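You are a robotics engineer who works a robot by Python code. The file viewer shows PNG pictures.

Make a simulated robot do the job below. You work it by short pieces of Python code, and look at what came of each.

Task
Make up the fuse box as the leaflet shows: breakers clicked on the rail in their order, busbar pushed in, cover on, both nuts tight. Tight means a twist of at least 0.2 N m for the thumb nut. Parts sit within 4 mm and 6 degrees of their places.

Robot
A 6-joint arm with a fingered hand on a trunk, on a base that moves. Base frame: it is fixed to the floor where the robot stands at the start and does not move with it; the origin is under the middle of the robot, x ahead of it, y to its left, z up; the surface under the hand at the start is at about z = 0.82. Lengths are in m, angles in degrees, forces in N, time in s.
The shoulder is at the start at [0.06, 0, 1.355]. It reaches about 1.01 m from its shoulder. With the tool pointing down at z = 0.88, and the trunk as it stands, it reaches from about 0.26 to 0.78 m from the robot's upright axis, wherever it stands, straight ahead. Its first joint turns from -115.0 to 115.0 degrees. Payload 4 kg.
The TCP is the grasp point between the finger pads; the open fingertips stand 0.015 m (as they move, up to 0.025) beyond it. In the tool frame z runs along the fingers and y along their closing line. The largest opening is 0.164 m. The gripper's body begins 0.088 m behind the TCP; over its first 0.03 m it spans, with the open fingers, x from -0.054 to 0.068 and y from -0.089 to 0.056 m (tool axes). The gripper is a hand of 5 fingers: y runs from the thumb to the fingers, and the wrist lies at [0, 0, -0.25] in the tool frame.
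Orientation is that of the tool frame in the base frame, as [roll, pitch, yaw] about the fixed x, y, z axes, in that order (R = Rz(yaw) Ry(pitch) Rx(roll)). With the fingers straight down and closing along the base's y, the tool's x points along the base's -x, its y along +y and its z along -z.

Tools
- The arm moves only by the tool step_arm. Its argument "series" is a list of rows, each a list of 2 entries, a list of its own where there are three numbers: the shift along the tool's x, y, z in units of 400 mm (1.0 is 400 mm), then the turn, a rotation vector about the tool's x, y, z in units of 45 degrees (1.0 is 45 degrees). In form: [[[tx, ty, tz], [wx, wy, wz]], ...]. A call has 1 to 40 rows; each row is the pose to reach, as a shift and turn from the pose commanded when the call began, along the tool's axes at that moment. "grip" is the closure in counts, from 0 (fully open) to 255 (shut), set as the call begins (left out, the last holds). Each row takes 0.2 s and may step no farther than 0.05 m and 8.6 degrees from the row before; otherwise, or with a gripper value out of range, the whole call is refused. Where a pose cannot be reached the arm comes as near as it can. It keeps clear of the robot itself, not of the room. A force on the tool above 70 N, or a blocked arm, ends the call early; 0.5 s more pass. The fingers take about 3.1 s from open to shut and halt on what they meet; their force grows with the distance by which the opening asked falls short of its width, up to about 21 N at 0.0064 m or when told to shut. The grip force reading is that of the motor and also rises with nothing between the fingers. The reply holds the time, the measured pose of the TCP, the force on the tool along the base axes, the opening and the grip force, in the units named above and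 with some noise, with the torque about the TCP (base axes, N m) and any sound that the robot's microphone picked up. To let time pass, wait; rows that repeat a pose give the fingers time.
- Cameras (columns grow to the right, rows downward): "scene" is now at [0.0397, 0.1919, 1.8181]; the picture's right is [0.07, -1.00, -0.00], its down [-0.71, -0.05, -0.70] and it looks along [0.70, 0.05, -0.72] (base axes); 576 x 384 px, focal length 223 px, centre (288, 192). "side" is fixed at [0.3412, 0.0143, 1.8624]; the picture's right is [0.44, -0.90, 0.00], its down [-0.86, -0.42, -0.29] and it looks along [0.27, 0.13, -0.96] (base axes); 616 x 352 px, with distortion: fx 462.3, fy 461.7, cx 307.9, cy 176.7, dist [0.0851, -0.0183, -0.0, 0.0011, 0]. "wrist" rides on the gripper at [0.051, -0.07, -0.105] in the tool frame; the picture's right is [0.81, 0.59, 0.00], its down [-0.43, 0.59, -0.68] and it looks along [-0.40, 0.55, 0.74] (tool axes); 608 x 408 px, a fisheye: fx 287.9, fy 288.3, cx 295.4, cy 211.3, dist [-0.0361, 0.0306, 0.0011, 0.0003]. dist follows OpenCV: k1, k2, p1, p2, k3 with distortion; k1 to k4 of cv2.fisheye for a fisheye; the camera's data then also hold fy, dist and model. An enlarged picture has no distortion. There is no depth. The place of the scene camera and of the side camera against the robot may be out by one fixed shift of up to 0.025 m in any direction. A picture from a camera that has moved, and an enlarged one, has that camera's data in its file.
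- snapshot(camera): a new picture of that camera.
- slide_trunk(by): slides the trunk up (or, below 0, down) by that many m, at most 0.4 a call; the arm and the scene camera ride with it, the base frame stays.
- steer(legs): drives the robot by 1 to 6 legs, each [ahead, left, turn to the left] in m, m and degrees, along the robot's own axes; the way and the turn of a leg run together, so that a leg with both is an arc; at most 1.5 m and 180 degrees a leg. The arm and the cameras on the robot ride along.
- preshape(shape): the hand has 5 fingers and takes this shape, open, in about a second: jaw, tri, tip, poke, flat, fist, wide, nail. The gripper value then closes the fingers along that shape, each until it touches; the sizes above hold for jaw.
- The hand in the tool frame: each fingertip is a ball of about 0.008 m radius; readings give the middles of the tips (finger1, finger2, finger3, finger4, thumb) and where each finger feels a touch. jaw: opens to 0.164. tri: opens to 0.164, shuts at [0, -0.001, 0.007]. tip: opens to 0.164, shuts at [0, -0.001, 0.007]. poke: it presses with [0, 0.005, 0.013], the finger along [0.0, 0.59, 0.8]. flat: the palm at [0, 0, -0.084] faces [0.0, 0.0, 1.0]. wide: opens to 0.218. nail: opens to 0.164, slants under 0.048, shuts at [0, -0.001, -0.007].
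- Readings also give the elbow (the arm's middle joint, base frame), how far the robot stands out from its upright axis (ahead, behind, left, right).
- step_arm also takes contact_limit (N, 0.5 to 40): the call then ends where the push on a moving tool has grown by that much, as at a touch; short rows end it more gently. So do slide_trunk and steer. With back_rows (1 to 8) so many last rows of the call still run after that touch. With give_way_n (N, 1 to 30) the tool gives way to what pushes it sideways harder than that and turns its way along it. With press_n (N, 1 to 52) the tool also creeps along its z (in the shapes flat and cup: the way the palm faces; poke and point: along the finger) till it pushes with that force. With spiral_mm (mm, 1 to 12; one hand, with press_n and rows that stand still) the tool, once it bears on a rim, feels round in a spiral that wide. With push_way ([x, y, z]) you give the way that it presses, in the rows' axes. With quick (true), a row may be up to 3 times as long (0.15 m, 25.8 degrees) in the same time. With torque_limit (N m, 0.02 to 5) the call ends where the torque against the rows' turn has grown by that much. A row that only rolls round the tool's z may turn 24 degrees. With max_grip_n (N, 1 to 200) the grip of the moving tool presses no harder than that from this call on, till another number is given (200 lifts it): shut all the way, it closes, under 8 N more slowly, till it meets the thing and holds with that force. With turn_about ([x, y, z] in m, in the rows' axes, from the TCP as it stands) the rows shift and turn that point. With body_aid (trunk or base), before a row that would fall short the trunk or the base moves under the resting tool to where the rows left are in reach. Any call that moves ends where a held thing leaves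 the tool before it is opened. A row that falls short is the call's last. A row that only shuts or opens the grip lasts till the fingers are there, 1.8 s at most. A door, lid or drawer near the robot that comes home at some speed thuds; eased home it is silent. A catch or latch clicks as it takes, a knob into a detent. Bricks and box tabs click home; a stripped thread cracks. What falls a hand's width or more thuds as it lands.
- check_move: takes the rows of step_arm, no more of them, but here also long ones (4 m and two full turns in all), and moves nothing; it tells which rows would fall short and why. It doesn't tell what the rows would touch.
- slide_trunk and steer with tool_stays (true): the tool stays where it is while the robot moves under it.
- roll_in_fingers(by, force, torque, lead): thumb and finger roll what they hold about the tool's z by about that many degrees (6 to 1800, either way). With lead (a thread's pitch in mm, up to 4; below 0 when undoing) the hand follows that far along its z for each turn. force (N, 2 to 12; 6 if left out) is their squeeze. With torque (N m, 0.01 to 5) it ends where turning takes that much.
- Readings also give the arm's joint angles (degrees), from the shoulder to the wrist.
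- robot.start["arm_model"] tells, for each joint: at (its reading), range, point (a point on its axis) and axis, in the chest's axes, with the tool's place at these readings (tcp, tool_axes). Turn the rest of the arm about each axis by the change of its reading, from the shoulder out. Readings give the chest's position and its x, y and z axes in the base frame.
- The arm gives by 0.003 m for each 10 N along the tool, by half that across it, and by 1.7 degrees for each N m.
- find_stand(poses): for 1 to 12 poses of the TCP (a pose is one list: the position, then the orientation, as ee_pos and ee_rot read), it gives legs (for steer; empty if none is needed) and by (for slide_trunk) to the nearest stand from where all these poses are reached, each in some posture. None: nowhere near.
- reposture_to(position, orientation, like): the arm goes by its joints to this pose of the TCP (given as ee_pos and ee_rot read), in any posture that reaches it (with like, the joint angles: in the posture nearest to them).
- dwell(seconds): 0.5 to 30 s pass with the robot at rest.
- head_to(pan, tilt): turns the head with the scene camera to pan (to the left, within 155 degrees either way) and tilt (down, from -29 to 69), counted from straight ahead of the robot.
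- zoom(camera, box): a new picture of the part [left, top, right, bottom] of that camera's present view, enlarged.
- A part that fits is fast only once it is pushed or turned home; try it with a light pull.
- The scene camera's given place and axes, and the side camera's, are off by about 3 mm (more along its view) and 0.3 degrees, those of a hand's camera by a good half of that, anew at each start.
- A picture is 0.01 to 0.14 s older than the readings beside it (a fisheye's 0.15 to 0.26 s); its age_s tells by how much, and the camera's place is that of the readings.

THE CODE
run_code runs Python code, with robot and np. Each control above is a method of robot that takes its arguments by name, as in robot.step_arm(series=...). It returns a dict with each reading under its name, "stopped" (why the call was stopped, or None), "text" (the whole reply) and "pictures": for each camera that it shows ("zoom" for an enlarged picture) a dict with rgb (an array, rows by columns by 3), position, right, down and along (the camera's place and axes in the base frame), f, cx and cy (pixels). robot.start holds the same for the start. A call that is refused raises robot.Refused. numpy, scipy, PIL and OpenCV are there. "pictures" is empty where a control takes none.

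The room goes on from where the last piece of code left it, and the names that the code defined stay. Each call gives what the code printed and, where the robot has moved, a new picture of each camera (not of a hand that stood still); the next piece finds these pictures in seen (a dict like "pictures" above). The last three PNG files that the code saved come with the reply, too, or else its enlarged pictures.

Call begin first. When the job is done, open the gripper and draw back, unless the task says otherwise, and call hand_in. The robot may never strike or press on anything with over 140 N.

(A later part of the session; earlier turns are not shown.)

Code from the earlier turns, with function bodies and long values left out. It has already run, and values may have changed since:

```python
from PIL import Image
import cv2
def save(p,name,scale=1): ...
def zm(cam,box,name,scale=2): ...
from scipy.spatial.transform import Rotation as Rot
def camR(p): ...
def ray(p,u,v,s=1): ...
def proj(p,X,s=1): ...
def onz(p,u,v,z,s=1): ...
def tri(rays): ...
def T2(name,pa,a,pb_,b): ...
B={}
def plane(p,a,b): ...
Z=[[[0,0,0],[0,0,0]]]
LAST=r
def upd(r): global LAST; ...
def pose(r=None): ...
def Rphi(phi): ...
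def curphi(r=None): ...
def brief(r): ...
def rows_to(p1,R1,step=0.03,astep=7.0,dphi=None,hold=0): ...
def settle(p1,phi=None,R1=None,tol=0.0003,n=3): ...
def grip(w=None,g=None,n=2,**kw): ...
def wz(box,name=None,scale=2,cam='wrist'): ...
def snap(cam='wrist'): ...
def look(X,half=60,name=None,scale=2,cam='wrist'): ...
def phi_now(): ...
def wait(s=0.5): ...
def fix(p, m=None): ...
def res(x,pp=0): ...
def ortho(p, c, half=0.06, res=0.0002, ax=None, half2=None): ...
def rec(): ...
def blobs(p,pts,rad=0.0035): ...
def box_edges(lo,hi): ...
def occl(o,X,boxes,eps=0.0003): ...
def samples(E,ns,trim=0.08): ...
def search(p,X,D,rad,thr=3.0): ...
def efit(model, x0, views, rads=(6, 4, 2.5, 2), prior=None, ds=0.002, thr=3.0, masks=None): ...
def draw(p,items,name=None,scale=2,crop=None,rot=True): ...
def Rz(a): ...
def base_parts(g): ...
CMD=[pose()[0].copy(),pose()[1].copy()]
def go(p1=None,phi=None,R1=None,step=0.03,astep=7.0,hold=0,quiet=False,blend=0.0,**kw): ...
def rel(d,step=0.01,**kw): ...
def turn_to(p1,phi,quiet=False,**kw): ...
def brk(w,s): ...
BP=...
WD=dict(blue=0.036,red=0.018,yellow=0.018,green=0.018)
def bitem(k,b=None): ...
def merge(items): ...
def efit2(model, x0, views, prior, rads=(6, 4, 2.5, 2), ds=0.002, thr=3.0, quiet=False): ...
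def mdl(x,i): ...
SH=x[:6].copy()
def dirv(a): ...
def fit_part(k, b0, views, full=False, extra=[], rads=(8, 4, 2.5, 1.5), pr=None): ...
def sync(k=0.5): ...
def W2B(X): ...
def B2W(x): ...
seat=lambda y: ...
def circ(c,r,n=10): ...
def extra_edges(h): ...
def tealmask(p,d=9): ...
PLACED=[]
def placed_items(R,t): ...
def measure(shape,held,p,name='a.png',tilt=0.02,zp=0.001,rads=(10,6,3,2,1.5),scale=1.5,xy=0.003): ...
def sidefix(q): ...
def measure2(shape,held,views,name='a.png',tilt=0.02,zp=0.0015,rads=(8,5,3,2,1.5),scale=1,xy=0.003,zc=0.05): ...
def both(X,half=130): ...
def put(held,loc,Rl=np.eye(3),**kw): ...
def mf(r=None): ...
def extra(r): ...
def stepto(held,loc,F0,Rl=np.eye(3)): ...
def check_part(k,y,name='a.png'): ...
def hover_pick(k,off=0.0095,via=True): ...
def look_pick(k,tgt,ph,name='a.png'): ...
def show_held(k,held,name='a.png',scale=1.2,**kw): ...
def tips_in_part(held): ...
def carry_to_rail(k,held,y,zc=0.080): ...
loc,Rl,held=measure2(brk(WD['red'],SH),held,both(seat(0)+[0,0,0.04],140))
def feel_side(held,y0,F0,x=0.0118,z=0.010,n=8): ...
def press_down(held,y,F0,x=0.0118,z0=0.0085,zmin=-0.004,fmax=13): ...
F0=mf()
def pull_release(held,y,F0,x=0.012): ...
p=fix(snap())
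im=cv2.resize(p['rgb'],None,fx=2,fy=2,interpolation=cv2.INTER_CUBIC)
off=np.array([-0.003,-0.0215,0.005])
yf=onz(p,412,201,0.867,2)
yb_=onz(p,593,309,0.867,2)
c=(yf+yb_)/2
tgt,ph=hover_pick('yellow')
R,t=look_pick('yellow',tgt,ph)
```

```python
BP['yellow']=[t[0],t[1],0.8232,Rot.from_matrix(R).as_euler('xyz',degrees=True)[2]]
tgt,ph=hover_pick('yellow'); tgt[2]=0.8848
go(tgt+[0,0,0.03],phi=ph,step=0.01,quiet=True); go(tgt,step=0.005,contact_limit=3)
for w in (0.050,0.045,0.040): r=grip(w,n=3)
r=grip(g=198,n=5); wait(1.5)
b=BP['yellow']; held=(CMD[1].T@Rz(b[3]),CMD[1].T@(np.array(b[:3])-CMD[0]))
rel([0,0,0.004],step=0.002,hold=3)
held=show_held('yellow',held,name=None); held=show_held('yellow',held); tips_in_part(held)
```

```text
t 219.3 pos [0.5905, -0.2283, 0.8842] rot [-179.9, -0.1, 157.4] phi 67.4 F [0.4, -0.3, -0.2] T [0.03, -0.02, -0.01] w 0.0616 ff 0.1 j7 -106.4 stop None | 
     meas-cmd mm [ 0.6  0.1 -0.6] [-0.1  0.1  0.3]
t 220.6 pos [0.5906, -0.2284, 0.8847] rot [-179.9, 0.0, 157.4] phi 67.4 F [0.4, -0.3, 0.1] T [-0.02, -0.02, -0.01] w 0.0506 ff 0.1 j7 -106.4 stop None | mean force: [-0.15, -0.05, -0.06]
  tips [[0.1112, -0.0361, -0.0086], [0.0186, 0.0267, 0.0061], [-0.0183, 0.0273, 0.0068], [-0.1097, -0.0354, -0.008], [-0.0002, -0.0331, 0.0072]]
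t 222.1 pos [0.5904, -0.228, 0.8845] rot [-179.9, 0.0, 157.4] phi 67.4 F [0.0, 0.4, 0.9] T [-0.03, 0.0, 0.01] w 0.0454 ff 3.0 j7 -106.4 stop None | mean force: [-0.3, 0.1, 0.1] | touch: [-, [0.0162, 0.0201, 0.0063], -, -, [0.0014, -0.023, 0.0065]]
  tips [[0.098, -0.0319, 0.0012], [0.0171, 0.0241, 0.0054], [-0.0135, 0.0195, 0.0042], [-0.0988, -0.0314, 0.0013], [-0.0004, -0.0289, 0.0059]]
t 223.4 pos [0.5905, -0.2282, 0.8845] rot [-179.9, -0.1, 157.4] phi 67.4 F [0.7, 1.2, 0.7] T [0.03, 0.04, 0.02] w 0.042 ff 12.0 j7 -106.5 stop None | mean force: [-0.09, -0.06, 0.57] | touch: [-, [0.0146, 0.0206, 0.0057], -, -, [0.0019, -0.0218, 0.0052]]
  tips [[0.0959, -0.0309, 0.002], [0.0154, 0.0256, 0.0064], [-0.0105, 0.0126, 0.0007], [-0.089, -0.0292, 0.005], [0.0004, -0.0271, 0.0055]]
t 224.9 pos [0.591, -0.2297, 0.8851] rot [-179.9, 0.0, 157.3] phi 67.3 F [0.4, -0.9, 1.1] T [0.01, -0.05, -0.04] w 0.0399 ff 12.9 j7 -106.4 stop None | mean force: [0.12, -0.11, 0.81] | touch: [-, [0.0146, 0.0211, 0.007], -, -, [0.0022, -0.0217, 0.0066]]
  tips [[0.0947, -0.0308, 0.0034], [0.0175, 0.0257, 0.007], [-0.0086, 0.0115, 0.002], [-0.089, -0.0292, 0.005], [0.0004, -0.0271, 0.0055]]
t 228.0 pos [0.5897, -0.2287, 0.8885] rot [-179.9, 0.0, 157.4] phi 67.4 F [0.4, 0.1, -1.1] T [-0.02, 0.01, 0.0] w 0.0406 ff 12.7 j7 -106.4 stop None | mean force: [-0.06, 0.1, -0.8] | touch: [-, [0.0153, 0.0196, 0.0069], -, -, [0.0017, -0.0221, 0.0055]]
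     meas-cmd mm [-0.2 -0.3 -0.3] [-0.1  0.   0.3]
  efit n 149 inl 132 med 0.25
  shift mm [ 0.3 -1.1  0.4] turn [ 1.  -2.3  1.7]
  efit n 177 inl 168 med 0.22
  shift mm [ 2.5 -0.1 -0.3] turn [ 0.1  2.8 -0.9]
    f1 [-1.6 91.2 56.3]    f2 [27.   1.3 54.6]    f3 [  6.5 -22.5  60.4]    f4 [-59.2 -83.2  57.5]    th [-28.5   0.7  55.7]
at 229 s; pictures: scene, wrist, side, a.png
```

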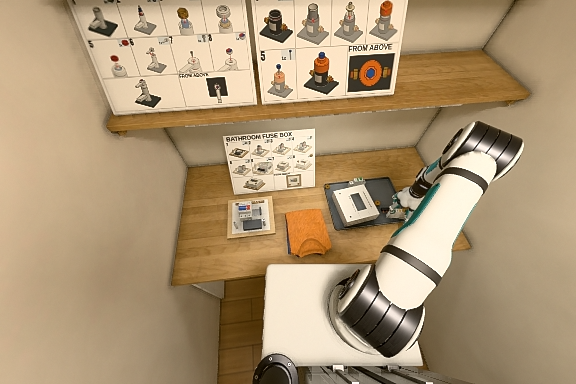

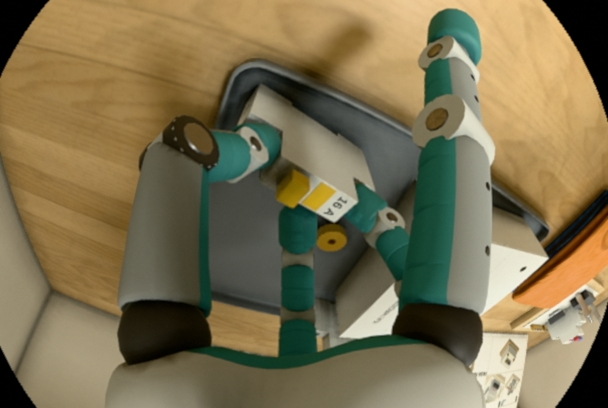

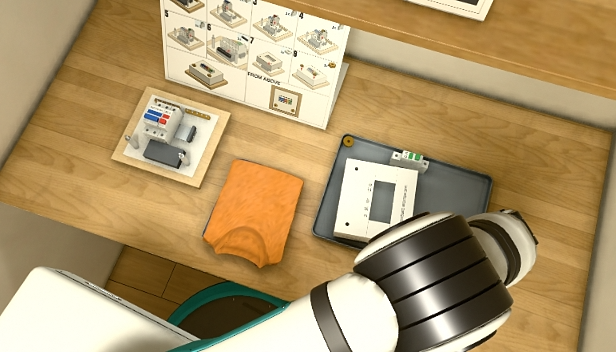

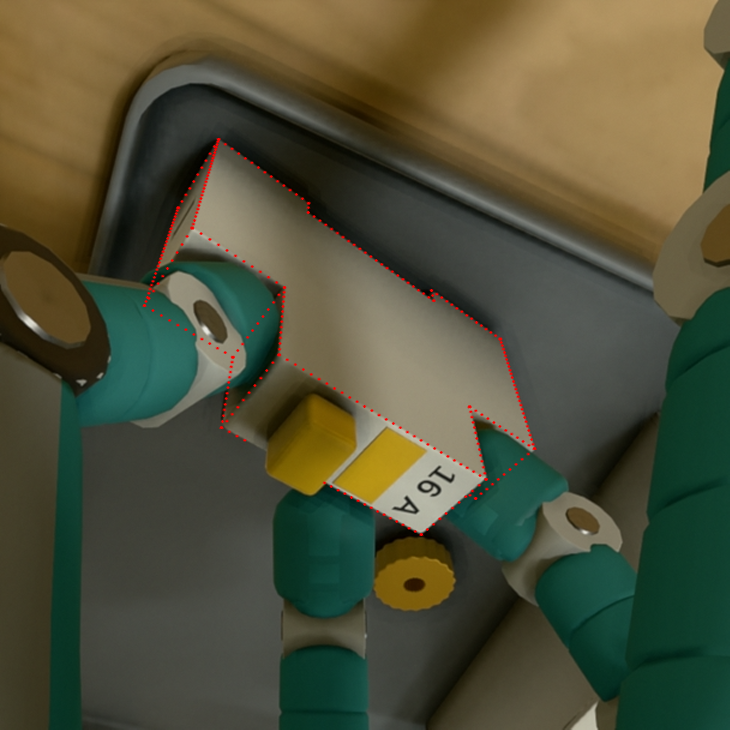

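```python
carry_to_rail('yellow',held,-0.0215)
loc,Rl,held=measure2(brk(WD['yellow'],SH),held,both(seat(-0.018)+[0,0,0.06],140),name=None)
put(held,[0.012,-0.0205,0.028],step=0.005,contact_limit=3,quiet=True)
loc,Rl,held=measure2(brk(WD['yellow'],SH),held,both(seat(-0.018)+[0,0,0.04],140),name='a.png')
```

```text
t 238.7 pos [0.5917, 0.4382, 0.9814] rot [179.1, 0.5, 78.2] phi -11.8 F [-0.2, 0.9, -0.5] T [-0.01, 0.0, -0.01] w 0.0407 ff 13.2 j7 48.8 stop None | touch: [-, [0.0156, 0.02, 0.0071], -, -, [0.0027, -0.0227, 0.006]]
     meas-cmd mm [-1.  -1.7 -0.5] [ 0.4 -0.2  0.3]
[-1.2 -1.6 -0.3]
  efit n 2095 inl 1994 med 0.25
  part in box frame mm [ 11.41 -23.75  81.68] rot [-0.17 -2.6  -1.89] base shifts [[-0.0, 0.6, -0.4], [-0.1, -0.0, -0.0]]
  efit n 1583 inl 1458 med 0.26
  part in box frame mm [ 10.99 -19.62  27.72] rot [-0.04  0.1   1.1 ] base shifts [[0.6, -0.6, 0.1], [-0.2, -0.1, -0.0]]
at 242 s; pictures: scene, wrist, side, a.png
```

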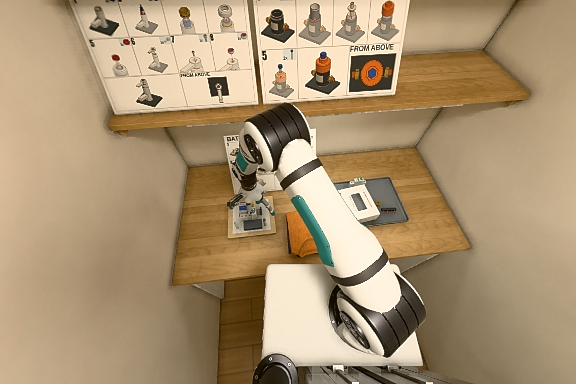

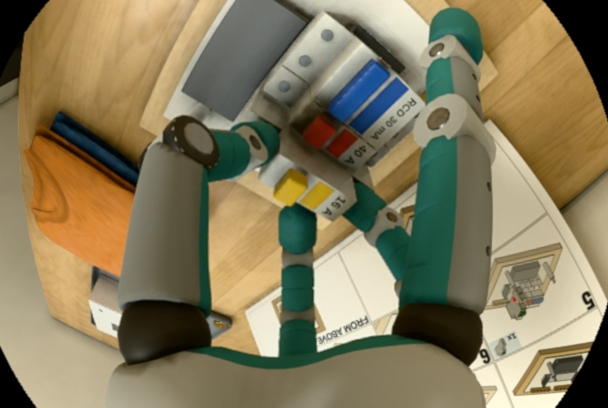

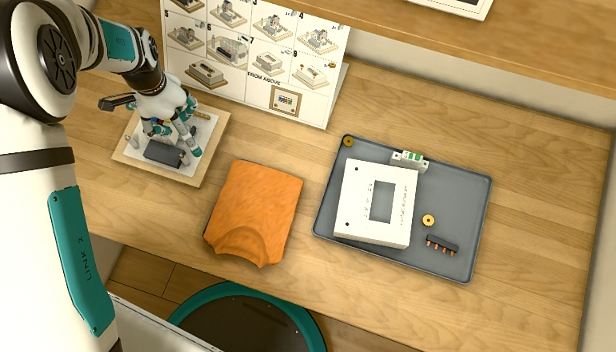

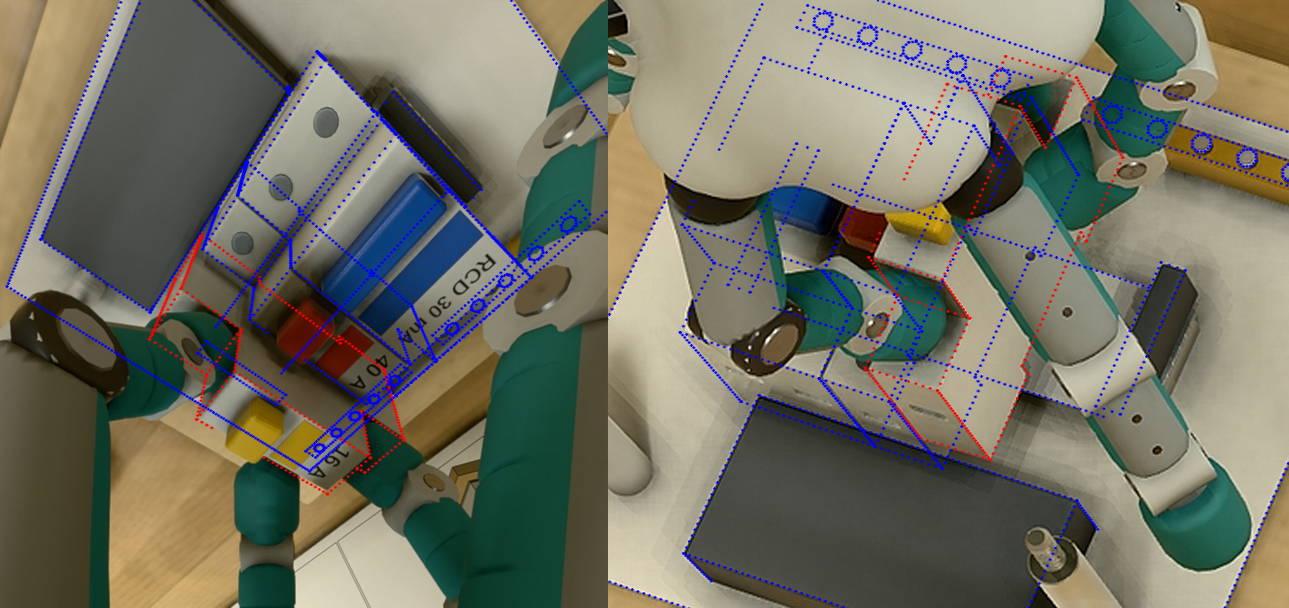

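```python
put(held,[0.012,-0.0205,0.025],step=0.005,quiet=True,hold=1)
loc,Rl,held=measure2(brk(WD['yellow'],SH),held,both(seat(-0.018)+[0,0,0.04],140),name=None)
put(held,[0.012,-0.0198,0.0105],step=0.004,contact_limit=3)
loc,Rl,h2=measure2(brk(WD['yellow'],SH),held,both(seat(-0.018)+[0,0,0.04],140),name='a.png')
wait(1); F0=mf(); print(F0)
```

```text
efit n 1583 inl 1449 med 0.27
  part in box frame mm [ 11.87 -19.77  25.07] rot [0.03 0.18 0.69] base shifts [[0.0, 1.0, 0.1], [-0.2, -0.1, -0.0]]
t 244.7 pos [0.5951, 0.4416, 0.9109] rot [-178.8, 1.4, 78.2] phi -11.8 F [-0.6, -0.1, -0.9] T [0.02, 0.01, 0.02] w 0.0405 ff 12.5 j7 46.6 stop None | touch: [-, [0.0164, 0.02, 0.0063], -, -, [0.0029, -0.0236, 0.0071]]
     meas-cmd mm [-0.7  0.1  0.1] [-0.  -0.3  0.1]
  efit n 1475 inl 1334 med 0.26
  part in box frame mm [ 11.89 -19.84   9.87] rot [ 0.48  0.   -0.08] base shifts [[-0.8, 1.1, 0.8], [-0.2, -0.1, -0.0]]
[-0.03 -0.1  -1.07]
at 246 s; pictures: scene, wrist, side, a.png
```

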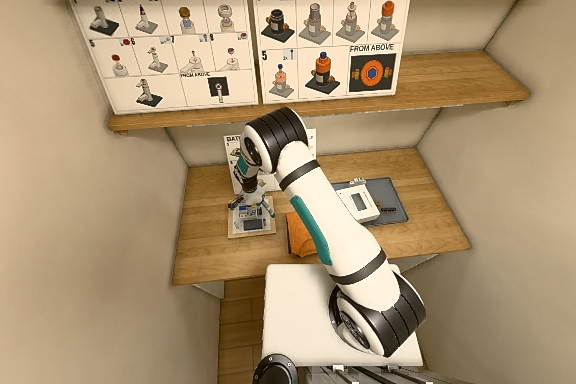

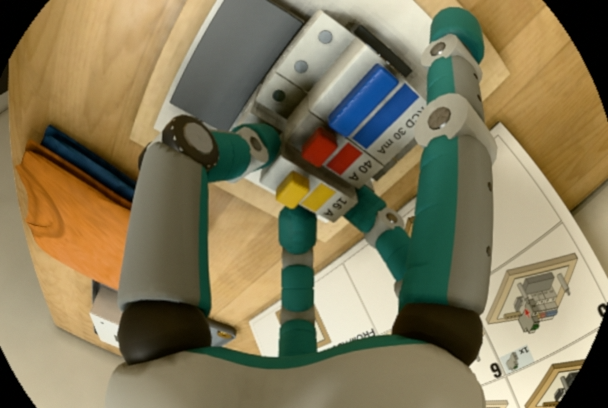

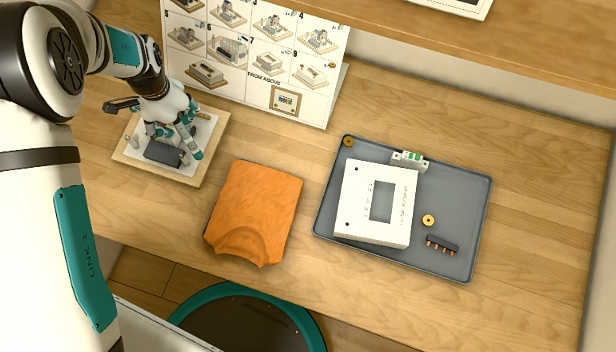

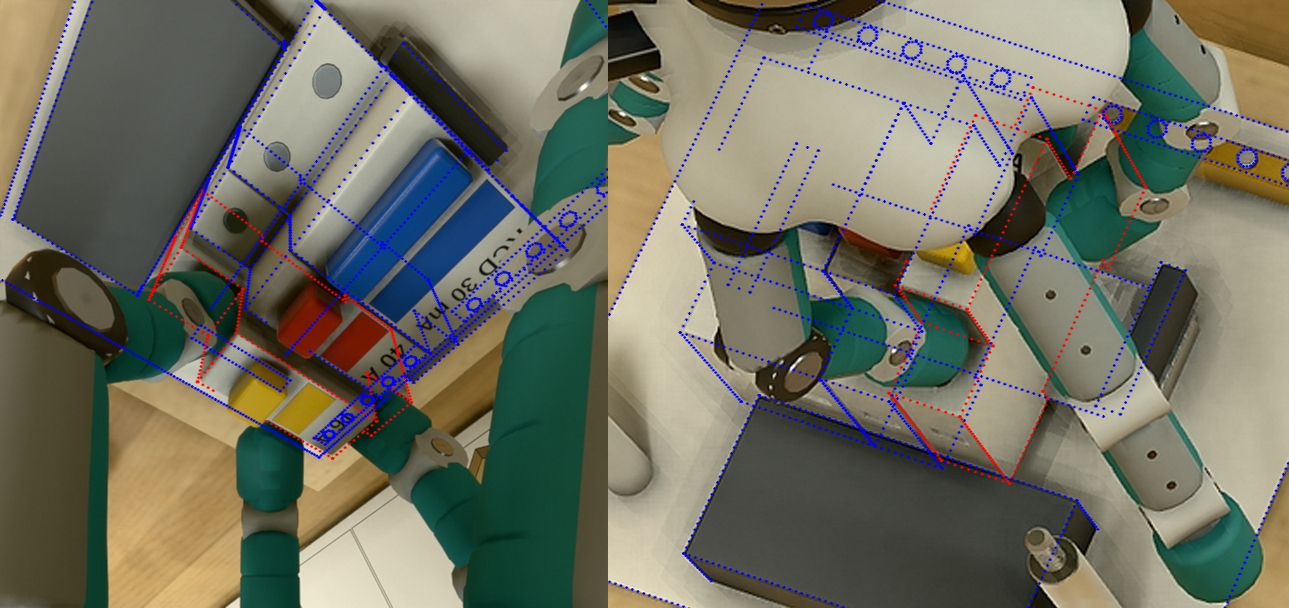

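```python
yc=feel_side(held,-0.0190,F0,x=0.012)
if yc is not None:
    sn,z=press_down(held,yc-0.0002,F0,x=0.012)
    loc,Rl,_=measure2(brk(WD['yellow'],SH),held,both(seat(-0.018)+[0,0,0.04],140),zp=0.003,name=None)
```

```text
[ 12. -19.  10.] F [0.3 0.4 0.4] T [-0.01  0.03  0.01] z 0.9101 w 0.0402 
   [ 12.  -18.5  10. ] F [ 0.1  0.1 -0.3] T [-0.01  0.01 -0.02] z 0.9101 w 0.0398 
   [ 12. -18.  10.] F [-0.1  0.1  0.1] T [-0.01 -0.01 -0.01] z 0.9100 w 0.0398 
   [ 12.  -17.5  10. ] F [ 0.1  0.  -0.1] T [-0.02 -0.04  0.  ] z 0.9100 w 0.0398 
   [ 12. -17.  10.] F [ 0.3 -0.7  0.3] T [ 0.01 -0.02 -0.01] z 0.9093 w 0.0396 
   [ 12.  -16.5  10. ] F [ 0.2 -2.2 -0.9] T [-0.04  0.05  0.03] z 0.9095 w 0.0395 
   [ 12.  -16.7   8.5] F [ 0.2 -1.6  0.7] T [ 0.01 -0.02  0.  ] z 0.9088 w 0.0401 
   [ 12.  -16.7   7.5] F [ 0.5 -1.   0.4] T [0.01 0.01 0.02] z 0.9085 w 0.0401 
   [ 12.  -16.7   6.5] F [ 0.3 -1.3  0.5] T [-0.01 -0.03  0.  ] z 0.9066 w 0.0401 
   [ 12.  -16.7   5.5] F [ 0.6 -0.6  0.4] T [ 0.02 -0.    0.  ] z 0.9062 w 0.0401 
   [ 12.  -16.7   4.5] F [ 0.2 -0.4 -0.1] T [-0.02  0.    0.01] z 0.9059 w 0.0401 
   [ 12.  -16.7   3.5] F [ 0.1 -0.7  0.7] T [-0.01  0.01  0.02] z 0.9054 w 0.0401 
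   [ 12.  -16.7   2.5] F [ 0.1 -0.4  3.3] T [ 0.02 -0.02  0.02] z 0.9054 w 0.0402 
   [ 12.  -16.7   1.5] F [ 0.3 -1.8  5.8] T [ 0.04 -0.07  0.05] z 0.9039 w 0.04 heard: snap
  efit n 1476 inl 1346 med 0.27
  part in box frame mm [ 12.26 -17.54   2.44] rot [0.19 0.07 0.03] base shifts [[-0.4, 0.3, 0.3], [-0.2, -0.0, -0.0]]
at 263 s; pictures: scene, wrist, side, 360_zoom.png, 361_zoom.png
```

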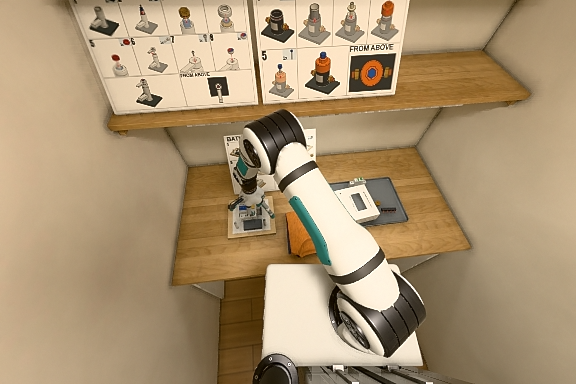

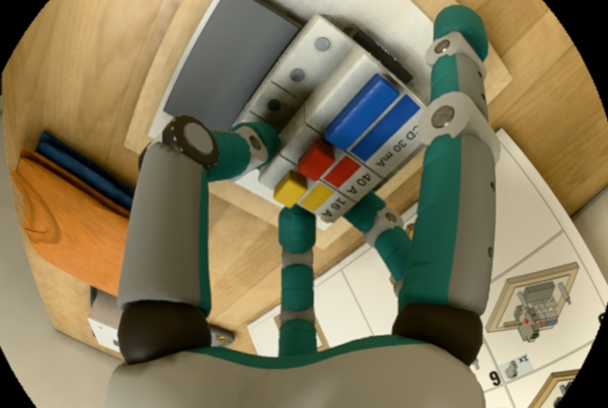

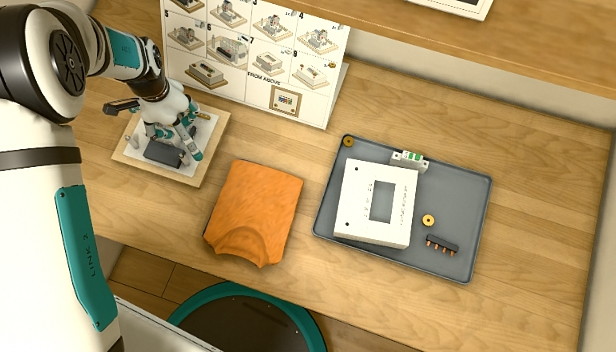

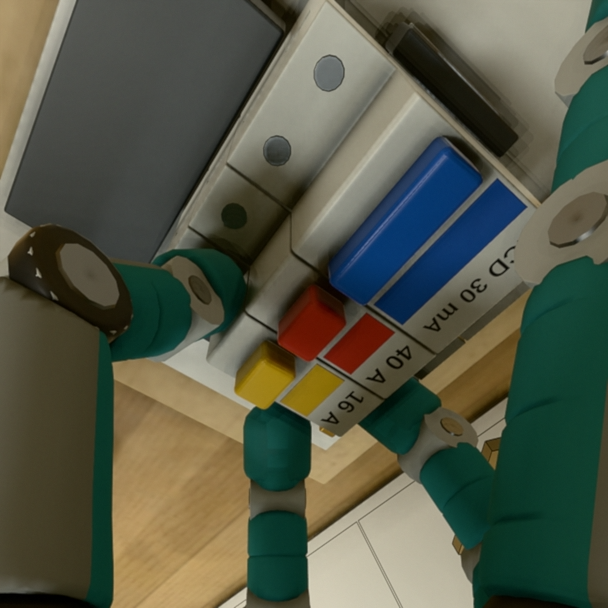

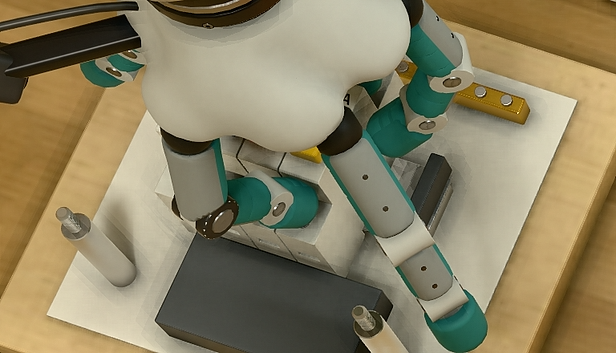

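```python
pull_release(held,-0.0172,F0,0.0121)
PLACED.append(('yellow',-0.0176))
q=wz([115,98,225,161],'b.png',1.5,cam='side')
BP['green']=[0.757,-0.0625,0.8232,98.6]
tgt,ph=hover_pick('green'); tgt[2]=0.8848
turn_to([0.58,0.15,1.0],40,quiet=True,grip=int(255*(1-0.062/0.164)))
turn_to([0.66,-0.06,0.95],ph,quiet=True)
go([0.70,-0.06,0.935],step=0.015,quiet=True)
go(tgt+[0,0,0.043],step=0.01,contact_limit=5); wait(); print(sync(0.7))
R,t=look_pick('green',tgt,ph); print(LAST['joint angles'],LAST['elbow'])
```

```text
[ 12.1 -17.2   3. ] F [ 0.3 -1.1  2.9] T [-0.   -0.11  0.  ] z 0.9043 w 0.04 
   [ 12.1 -17.2   4.5] F [ 0.3 -0.7  0.3] T [-0.01 -0.08  0.  ] z 0.9039 w 0.0399 
   [ 12.1 -17.2   5.5] F [ 0.6 -0.5 -3. ] T [-0.09 -0.06 -0.04] z 0.9048 w 0.0395 
   [ 12.1 -17.2   3.8] F [ 0.2 -1.3  0.4] T [-0.01 -0.06 -0.02] z 0.9039 w 0.0396 
t 269.4 pos [0.5958, 0.4436, 0.9039] rot [-178.7, 1.4, 78.2] phi -11.8 F [0.6, 0.7, 0.1] T [0.01, -0.04, 0.01] w 0.056 ff 0.0 j7 46.8 stop None | mean force: [0.18, -0.34, 0.22]
  tips [[0.1125, -0.0368, -0.0113], [0.0217, 0.03, 0.0068], [-0.021, 0.0281, 0.0064], [-0.1127, -0.0375, -0.0113], [0.0002, -0.0369, 0.0065]]
t 281.5 pos [0.7673, -0.0605, 0.9294] rot [179.8, 0.3, 170.8] phi 80.8 F [0.0, 0.6, 0.4] T [0.01, 0.0, 0.0] w 0.0606 ff 0.0 j7 -98.5 stop None | 
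     meas-cmd mm [0.9 0.6 1.6] [ 0.1 -0.3  0.2]
[-0.1  1.5  1.1]
  efit n 233 inl 231 med 0.23
green [ 0.757  -0.0611  0.8235] [-0.0085  0.0461 97.9912] was [ 0.757  -0.0625  0.8232 98.6   ]
[17.3, 67.6, 0.0, 70.2, 0.5, 41.8, -98.5] [0.4729, 0.0305, 1.4549]
at 282 s; pictures: scene, wrist, side, b.png, a.png
```

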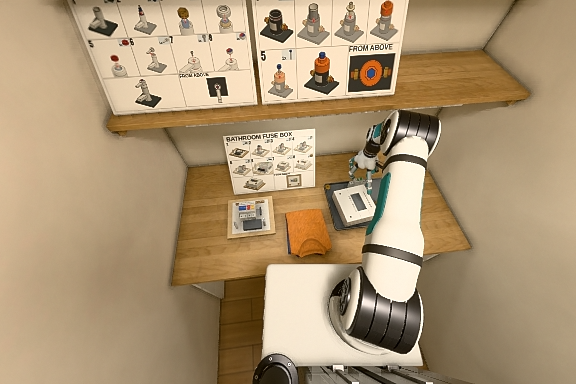

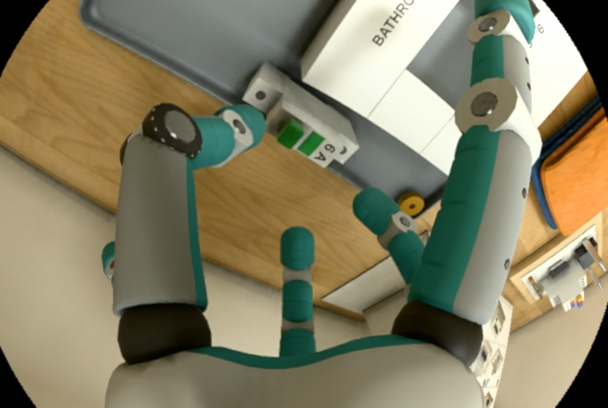

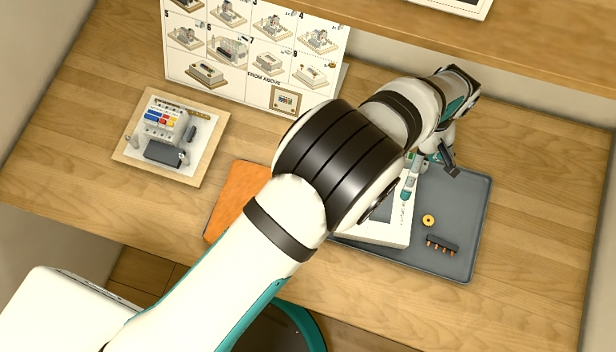

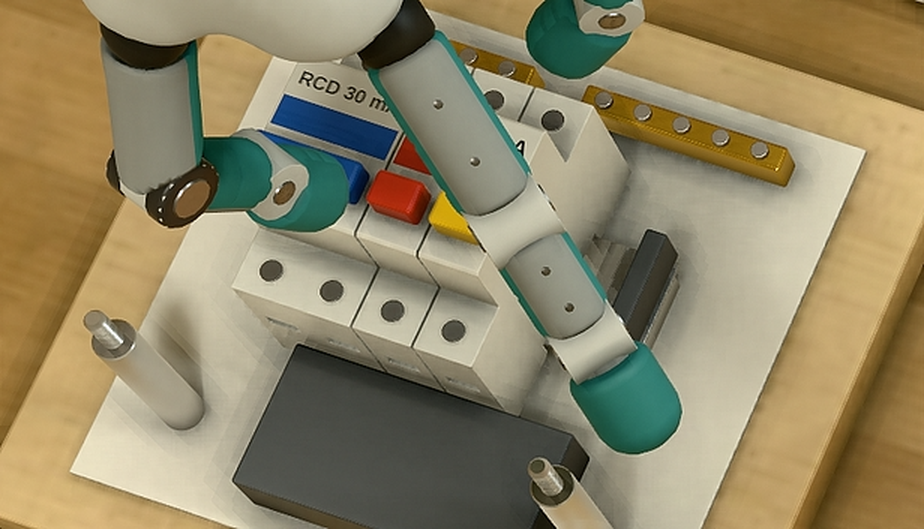

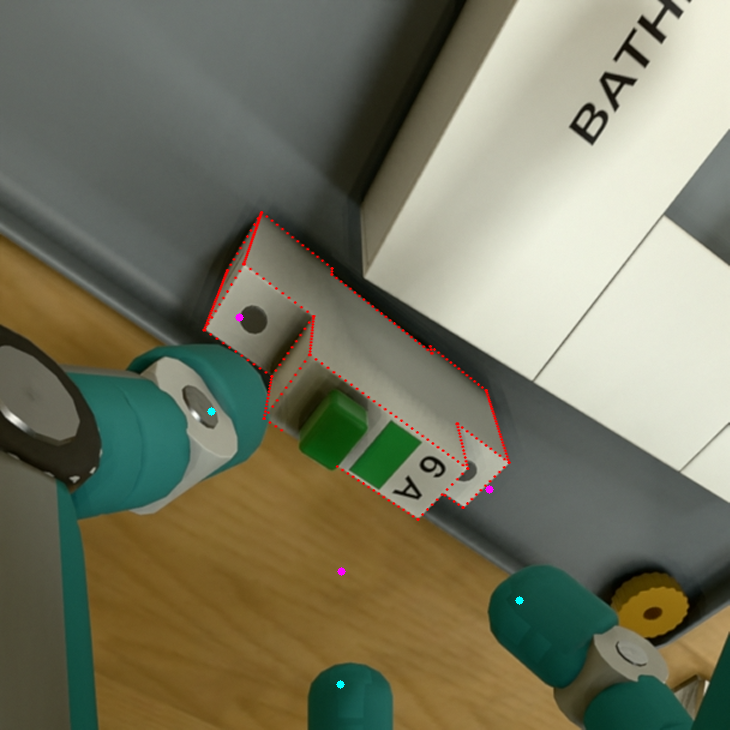

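```python
BP['green']=[t[0],t[1],0.8232,Rot.from_matrix(R).as_euler('xyz',degrees=True)[2]]
def rolled(b,al,zc=0.0550,off=0.0092):
    c=np.array([b[0],b[1],b[2]+zc])-dirv(b[3])*0.0018; Rr=Rot.from_rotvec(dirv(b[3])*np.radians(al)).as_matrix()
    return c+Rr@(np.array([0,0,0.0068])-dirv(b[3]+90)*off),Rr@Rphi(b[3]-18)
tgt,Rg=rolled(BP['green'],12); print(tgt)
go(tgt+[0,0,0.028],R1=Rphi(BP['green'][3]-18),step=0.006,contact_limit=3,quiet=True)
go(tgt+[0,0,0.018],R1=Rg,step=0.004,astep=3,contact_limit=3)
if not LAST['stopped']: go(tgt,step=0.004,contact_limit=3)
print(LAST['joint angles'])
b=BP['green']; p=fix(look(np.array(b[:3])+[0,0,0.05],150,'a.png',1.2))
```

```text
[ 0.7675 -0.0615  0.8829]
t 284.4 pos [0.7693, -0.062, 0.9006] rot [-176.4, -11.3, 169.8] phi 80.5 F [0.5, 0.3, -0.4] T [-0.01, 0.0, -0.04] w 0.0606 ff 0.0 j7 -92.8 stop None | 
     meas-cmd mm [ 1.8 -0.5 -0.3] [ 0.1 -0.1  0.2]
t 285.9 pos [0.7679, -0.0614, 0.8834] rot [-176.4, -11.3, 169.9] phi 80.6 F [-0.1, 0.3, -0.8] T [-0.04, 0.02, 0.02] w 0.0606 ff 0.1 j7 -92.8 stop None | 
     meas-cmd mm [0.4 0.1 0.5] [ 0.1 -0.1  0.3]
[15.5, 83.4, 0.0, 46.1, -5.2, 61.2, -92.8]
at 286 s; pictures: scene, wrist, side, a.png
```

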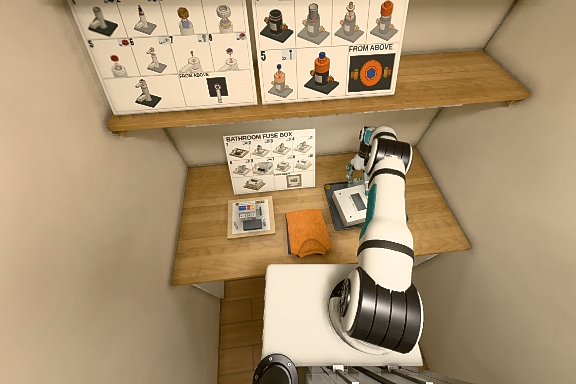

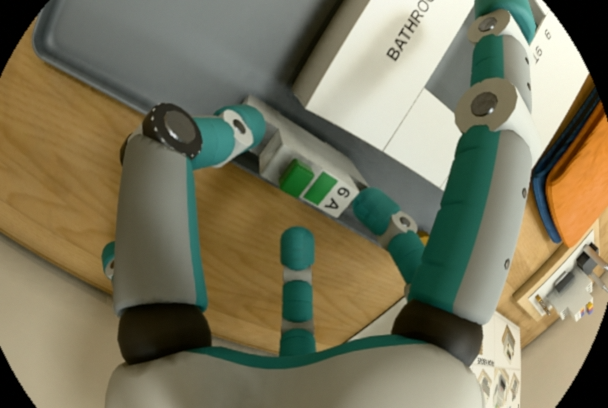

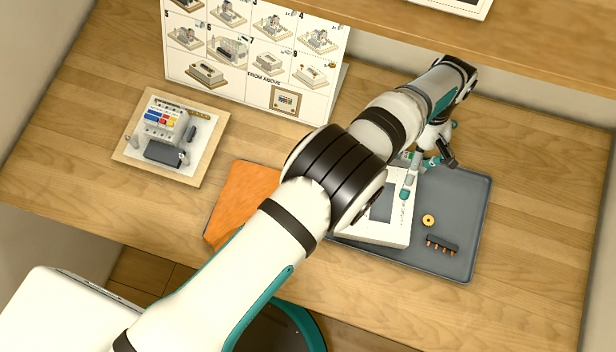

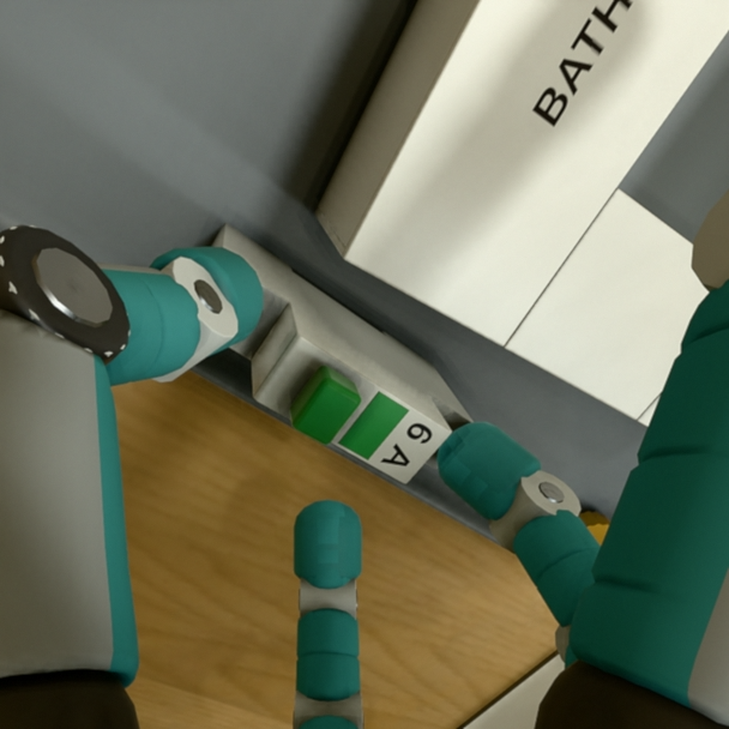

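```python
def close_chord():
    for w in (0.050,0.045,0.040): r=upd(robot.step_arm(series=Z*3,grip=int(round(255*(1-w/0.164)))))
    r=grip(g=198,n=5); wait(1.5)
close_chord()
b=BP['green']; held=(CMD[1].T@Rz(b[3]),CMD[1].T@(np.array(b[:3])-CMD[0]))
rel([0,0,0.006],step=0.002,hold=3)
held=show_held('green',held,name=None); held=show_held('green',held); tips_in_part(held)
```

```text
t 291.9 pos [0.768, -0.0613, 0.8838] rot [-176.4, -11.3, 169.9] phi 80.6 F [0.1, 0.2, 0.8] T [0.02, 0.03, -0.01] w 0.0401 ff 11.3 j7 -92.8 stop None | mean force: [0.0, -0.18, 0.33] | touch: [-, [0.0167, 0.0212, 0.0072], -, -, [0.002, -0.0222, 0.0052]]
  tips [[0.0896, -0.0285, 0.0046], [0.0166, 0.0263, 0.0079], [-0.0099, 0.0134, 0.0018], [-0.0892, -0.0285, 0.0051], [0.0001, -0.0265, 0.0056]]
t 295.0 pos [0.7682, -0.0622, 0.8892] rot [-176.4, -11.3, 169.9] phi 80.6 F [0.5, -0.5, -1.4] T [0.03, 0.0, 0.0] w 0.0402 ff 12.2 j7 -92.8 stop None | mean force: [-0.16, 0.01, -0.66] | touch: [-, [0.0162, 0.0209, 0.0071], -, -, [0.002, -0.0215, 0.0062]]
     meas-cmd mm [ 0.7 -0.7  0.3] [ 0.1 -0.1  0.3]
  efit n 136 inl 125 med 0.20
  shift mm [ 0.  -1.9 -0.3] turn [ 0.9 -1.5  1.4]
  efit n 140 inl 131 med 0.20
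  shift mm [ 0.  -0.1 -0.2] turn [0. 0. 0.]
    f1 [ 1.2 84.8 73.9]    f2 [28.6  1.3 54.7]    f3 [  6.6 -21.8  55.5]    f4 [-58.8 -80.6  42.2]    th [-27.    1.5  57.1]
at 296 s; pictures: scene, wrist, side, a.png
```

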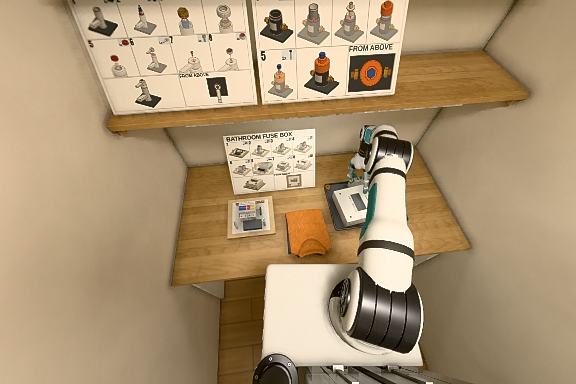

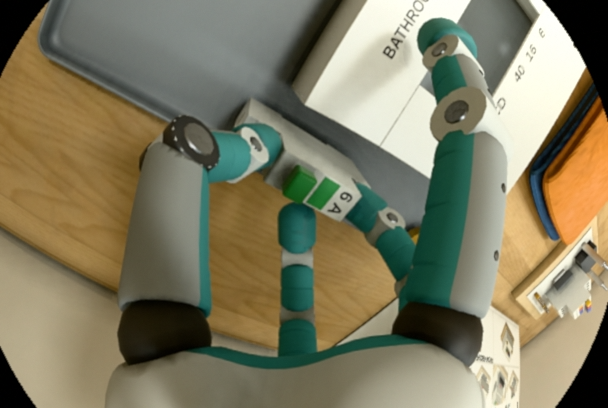

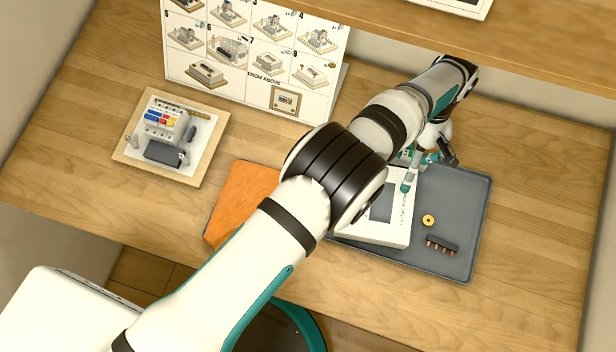

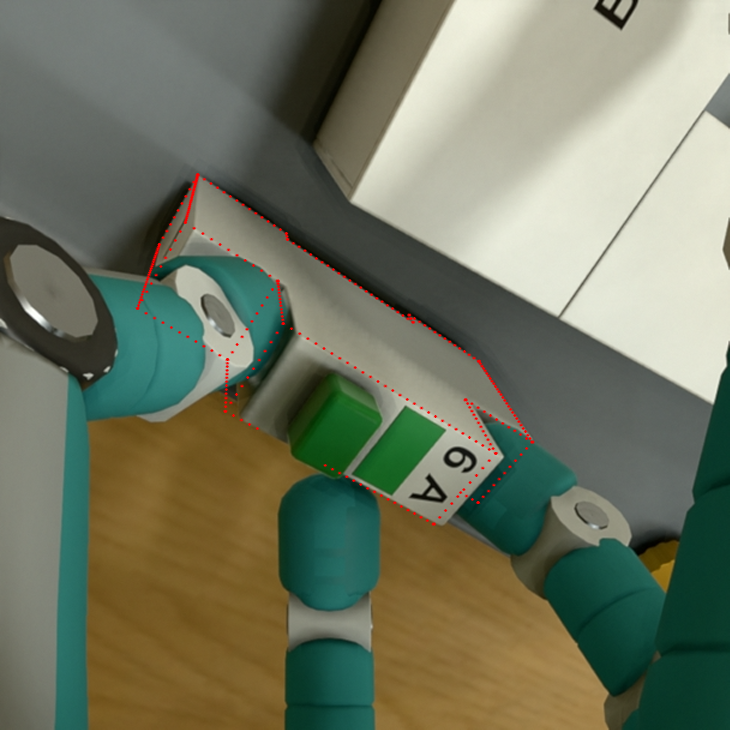

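```python
def show_held(k,held,name='a.png',scale=1.2,shape=None):
    wait(); pe,Re=CMD; R0=Re@held[0]; t0=pe+Re@held[1]; p=fix(look(t0+[0,0,0.045],120)); p['mask']=tealmask(p)
    E,Bx=brk(WD[k],SH); top=np.array([0,0,0.056]); best=None
    for dx in (0,0.0025,-0.0025):
        def m(x,i):
            Rh=Rot.from_rotvec(x[3:6]).as_matrix()@R0; return [(E,Bx,Rh,t0+R0[:,0]*dx+x[:3]+(R0-Rh)@top)]
        x=efit2(m,np.zeros(6),[p],[0.002,0.002,0.001,0.03,0.03,0.03],rads=(10,6,3,2,1.5),quiet=True); R,t=m(x,0)[0][2:]
        A,D,I=samples(E,[max(3,int(np.linalg.norm(b-a)/0.002)) for a,b in E]); vis=~occl(R.T@(p['position']-t),A,Bx)
        tg,n,ok=search(p,A@R.T+t,D@R.T,1.5); sc=int((ok&vis&(abs(((proj(p,A@R.T+t)-tg)*n).sum(1))<0.8)).sum())
        if best is None or sc>best[0]: best=(sc,R,t)
    sc,R,t=best
    print('  score',sc,'shift mm',(R0.T@(t+R@top-t0-R0@top)*1000).round(1),'turn',Rot.from_matrix(R0.T@R).as_rotvec(degrees=True).round(1))
    if name: draw(p,[((E,Bx,R,t),(255,0,0))],name,scale=scale)
    return (Re.T@R,Re.T@(t-pe))
held=show_held('green',held,name=None)
def putw(held,t,ang,**kw):
    Re=Rz(ang)@held[0].T; return go(np.array(t)-Re@held[1],R1=Re,**kw)
rel([0,0,0.014],step=0.005,quiet=True)
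putw(held,[0.760,-0.185,0.845],98,step=0.012,contact_limit=4)
assert not LAST['stopped']
putw(held,[0.725,-0.205,0.848],55,step=0.012,astep=5,quiet=True)
putw(held,[0.70,-0.215,0.845],10,step=0.012,astep=5,quiet=True)
print(sync(0.6)); held=show_held('green',held)
```

```text
score 211 shift mm [ 2.1 -0.1 -0.2] turn [ 0.1  2.2 -0.3]
t 303.6 pos [0.7702, -0.1815, 0.9059] rot [-177.2, -10.4, 168.8] phi 79.3 F [0.1, -0.1, -1.3] T [0.03, 0.0, 0.02] w 0.0397 ff 10.5 j7 -103.0 stop None | touch: [-, [0.0159, 0.0207, 0.0072], -, -, [0.0024, -0.0233, 0.0069]] | out of reach, approached as far as the arm can: row 11 (row 11: joint 5 at its end (1 is at the shoulder); short by 0.006 m and 0.0 degrees)
     meas-cmd mm [1.5 6.4 0.5] [-0.1 -0.3  0.1]
[-0.6  6.3 -0.8]
  score 60 shift mm [ 0.5 -0.3  0.2] turn [-1.3  2.8 -0.9]
at 310 s; pictures: scene, wrist, side, a.png
```

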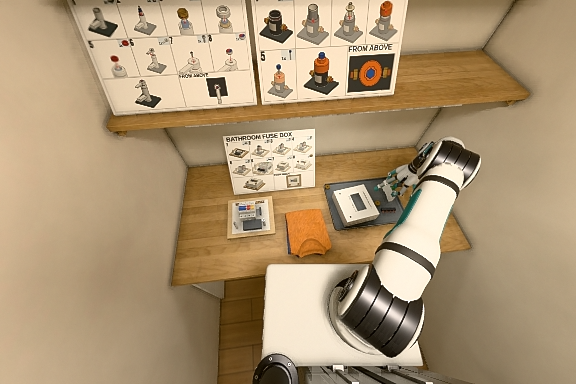

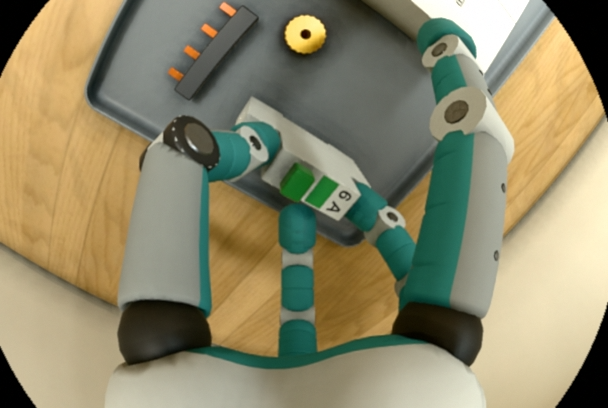

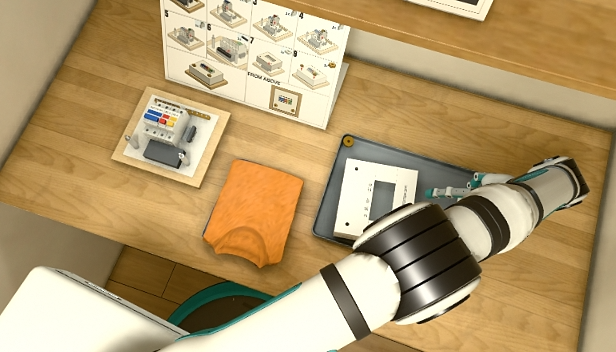

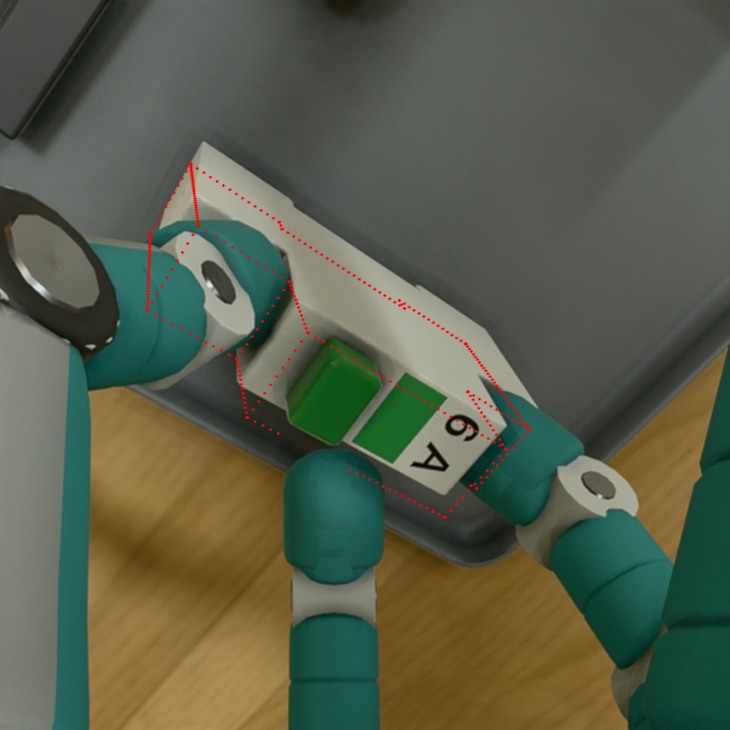

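```python
_go=go
def go(*a,**k):
    r=_go(*a,**k)
    if 'out of reach' in r['text']:
        print('SHORT',extra(r)); CMD[0]=pose()[0].copy(); CMD[1]=pose()[1].copy()
    return r
print(sync(1.0)); print(np.degrees(Rot.from_matrix(pose()[1]@CMD[1].T).as_rotvec()).round(1))
tg_,Rg_=rolled([0,0,0,0],12); held=(Rg_.T,Rg_.T@(np.array([0.002,-0.002,0])-tg_))
held=show_held('green',held,name=None); held=show_held('green',held)
print('part',CMD[0]+CMD[1]@held[1],Rot.from_matrix(CMD[1]@held[0]).as_euler('xyz',degrees=True))
```

```text
[-0.3  2.5 -0.4]
[-0.  -0.1  0.3]
  score 187 shift mm [-3.   1.  -0.3] turn [ 1.7 -0.4  1.2]
  score 192 shift mm [-0.  0.  0.] turn [ 0. -0.  0.]
part [ 0.6971 -0.2073  0.8444] [ 0.7417 -1.1649 10.1581]
at 311 s; pictures: scene, wrist, side, a.png
```

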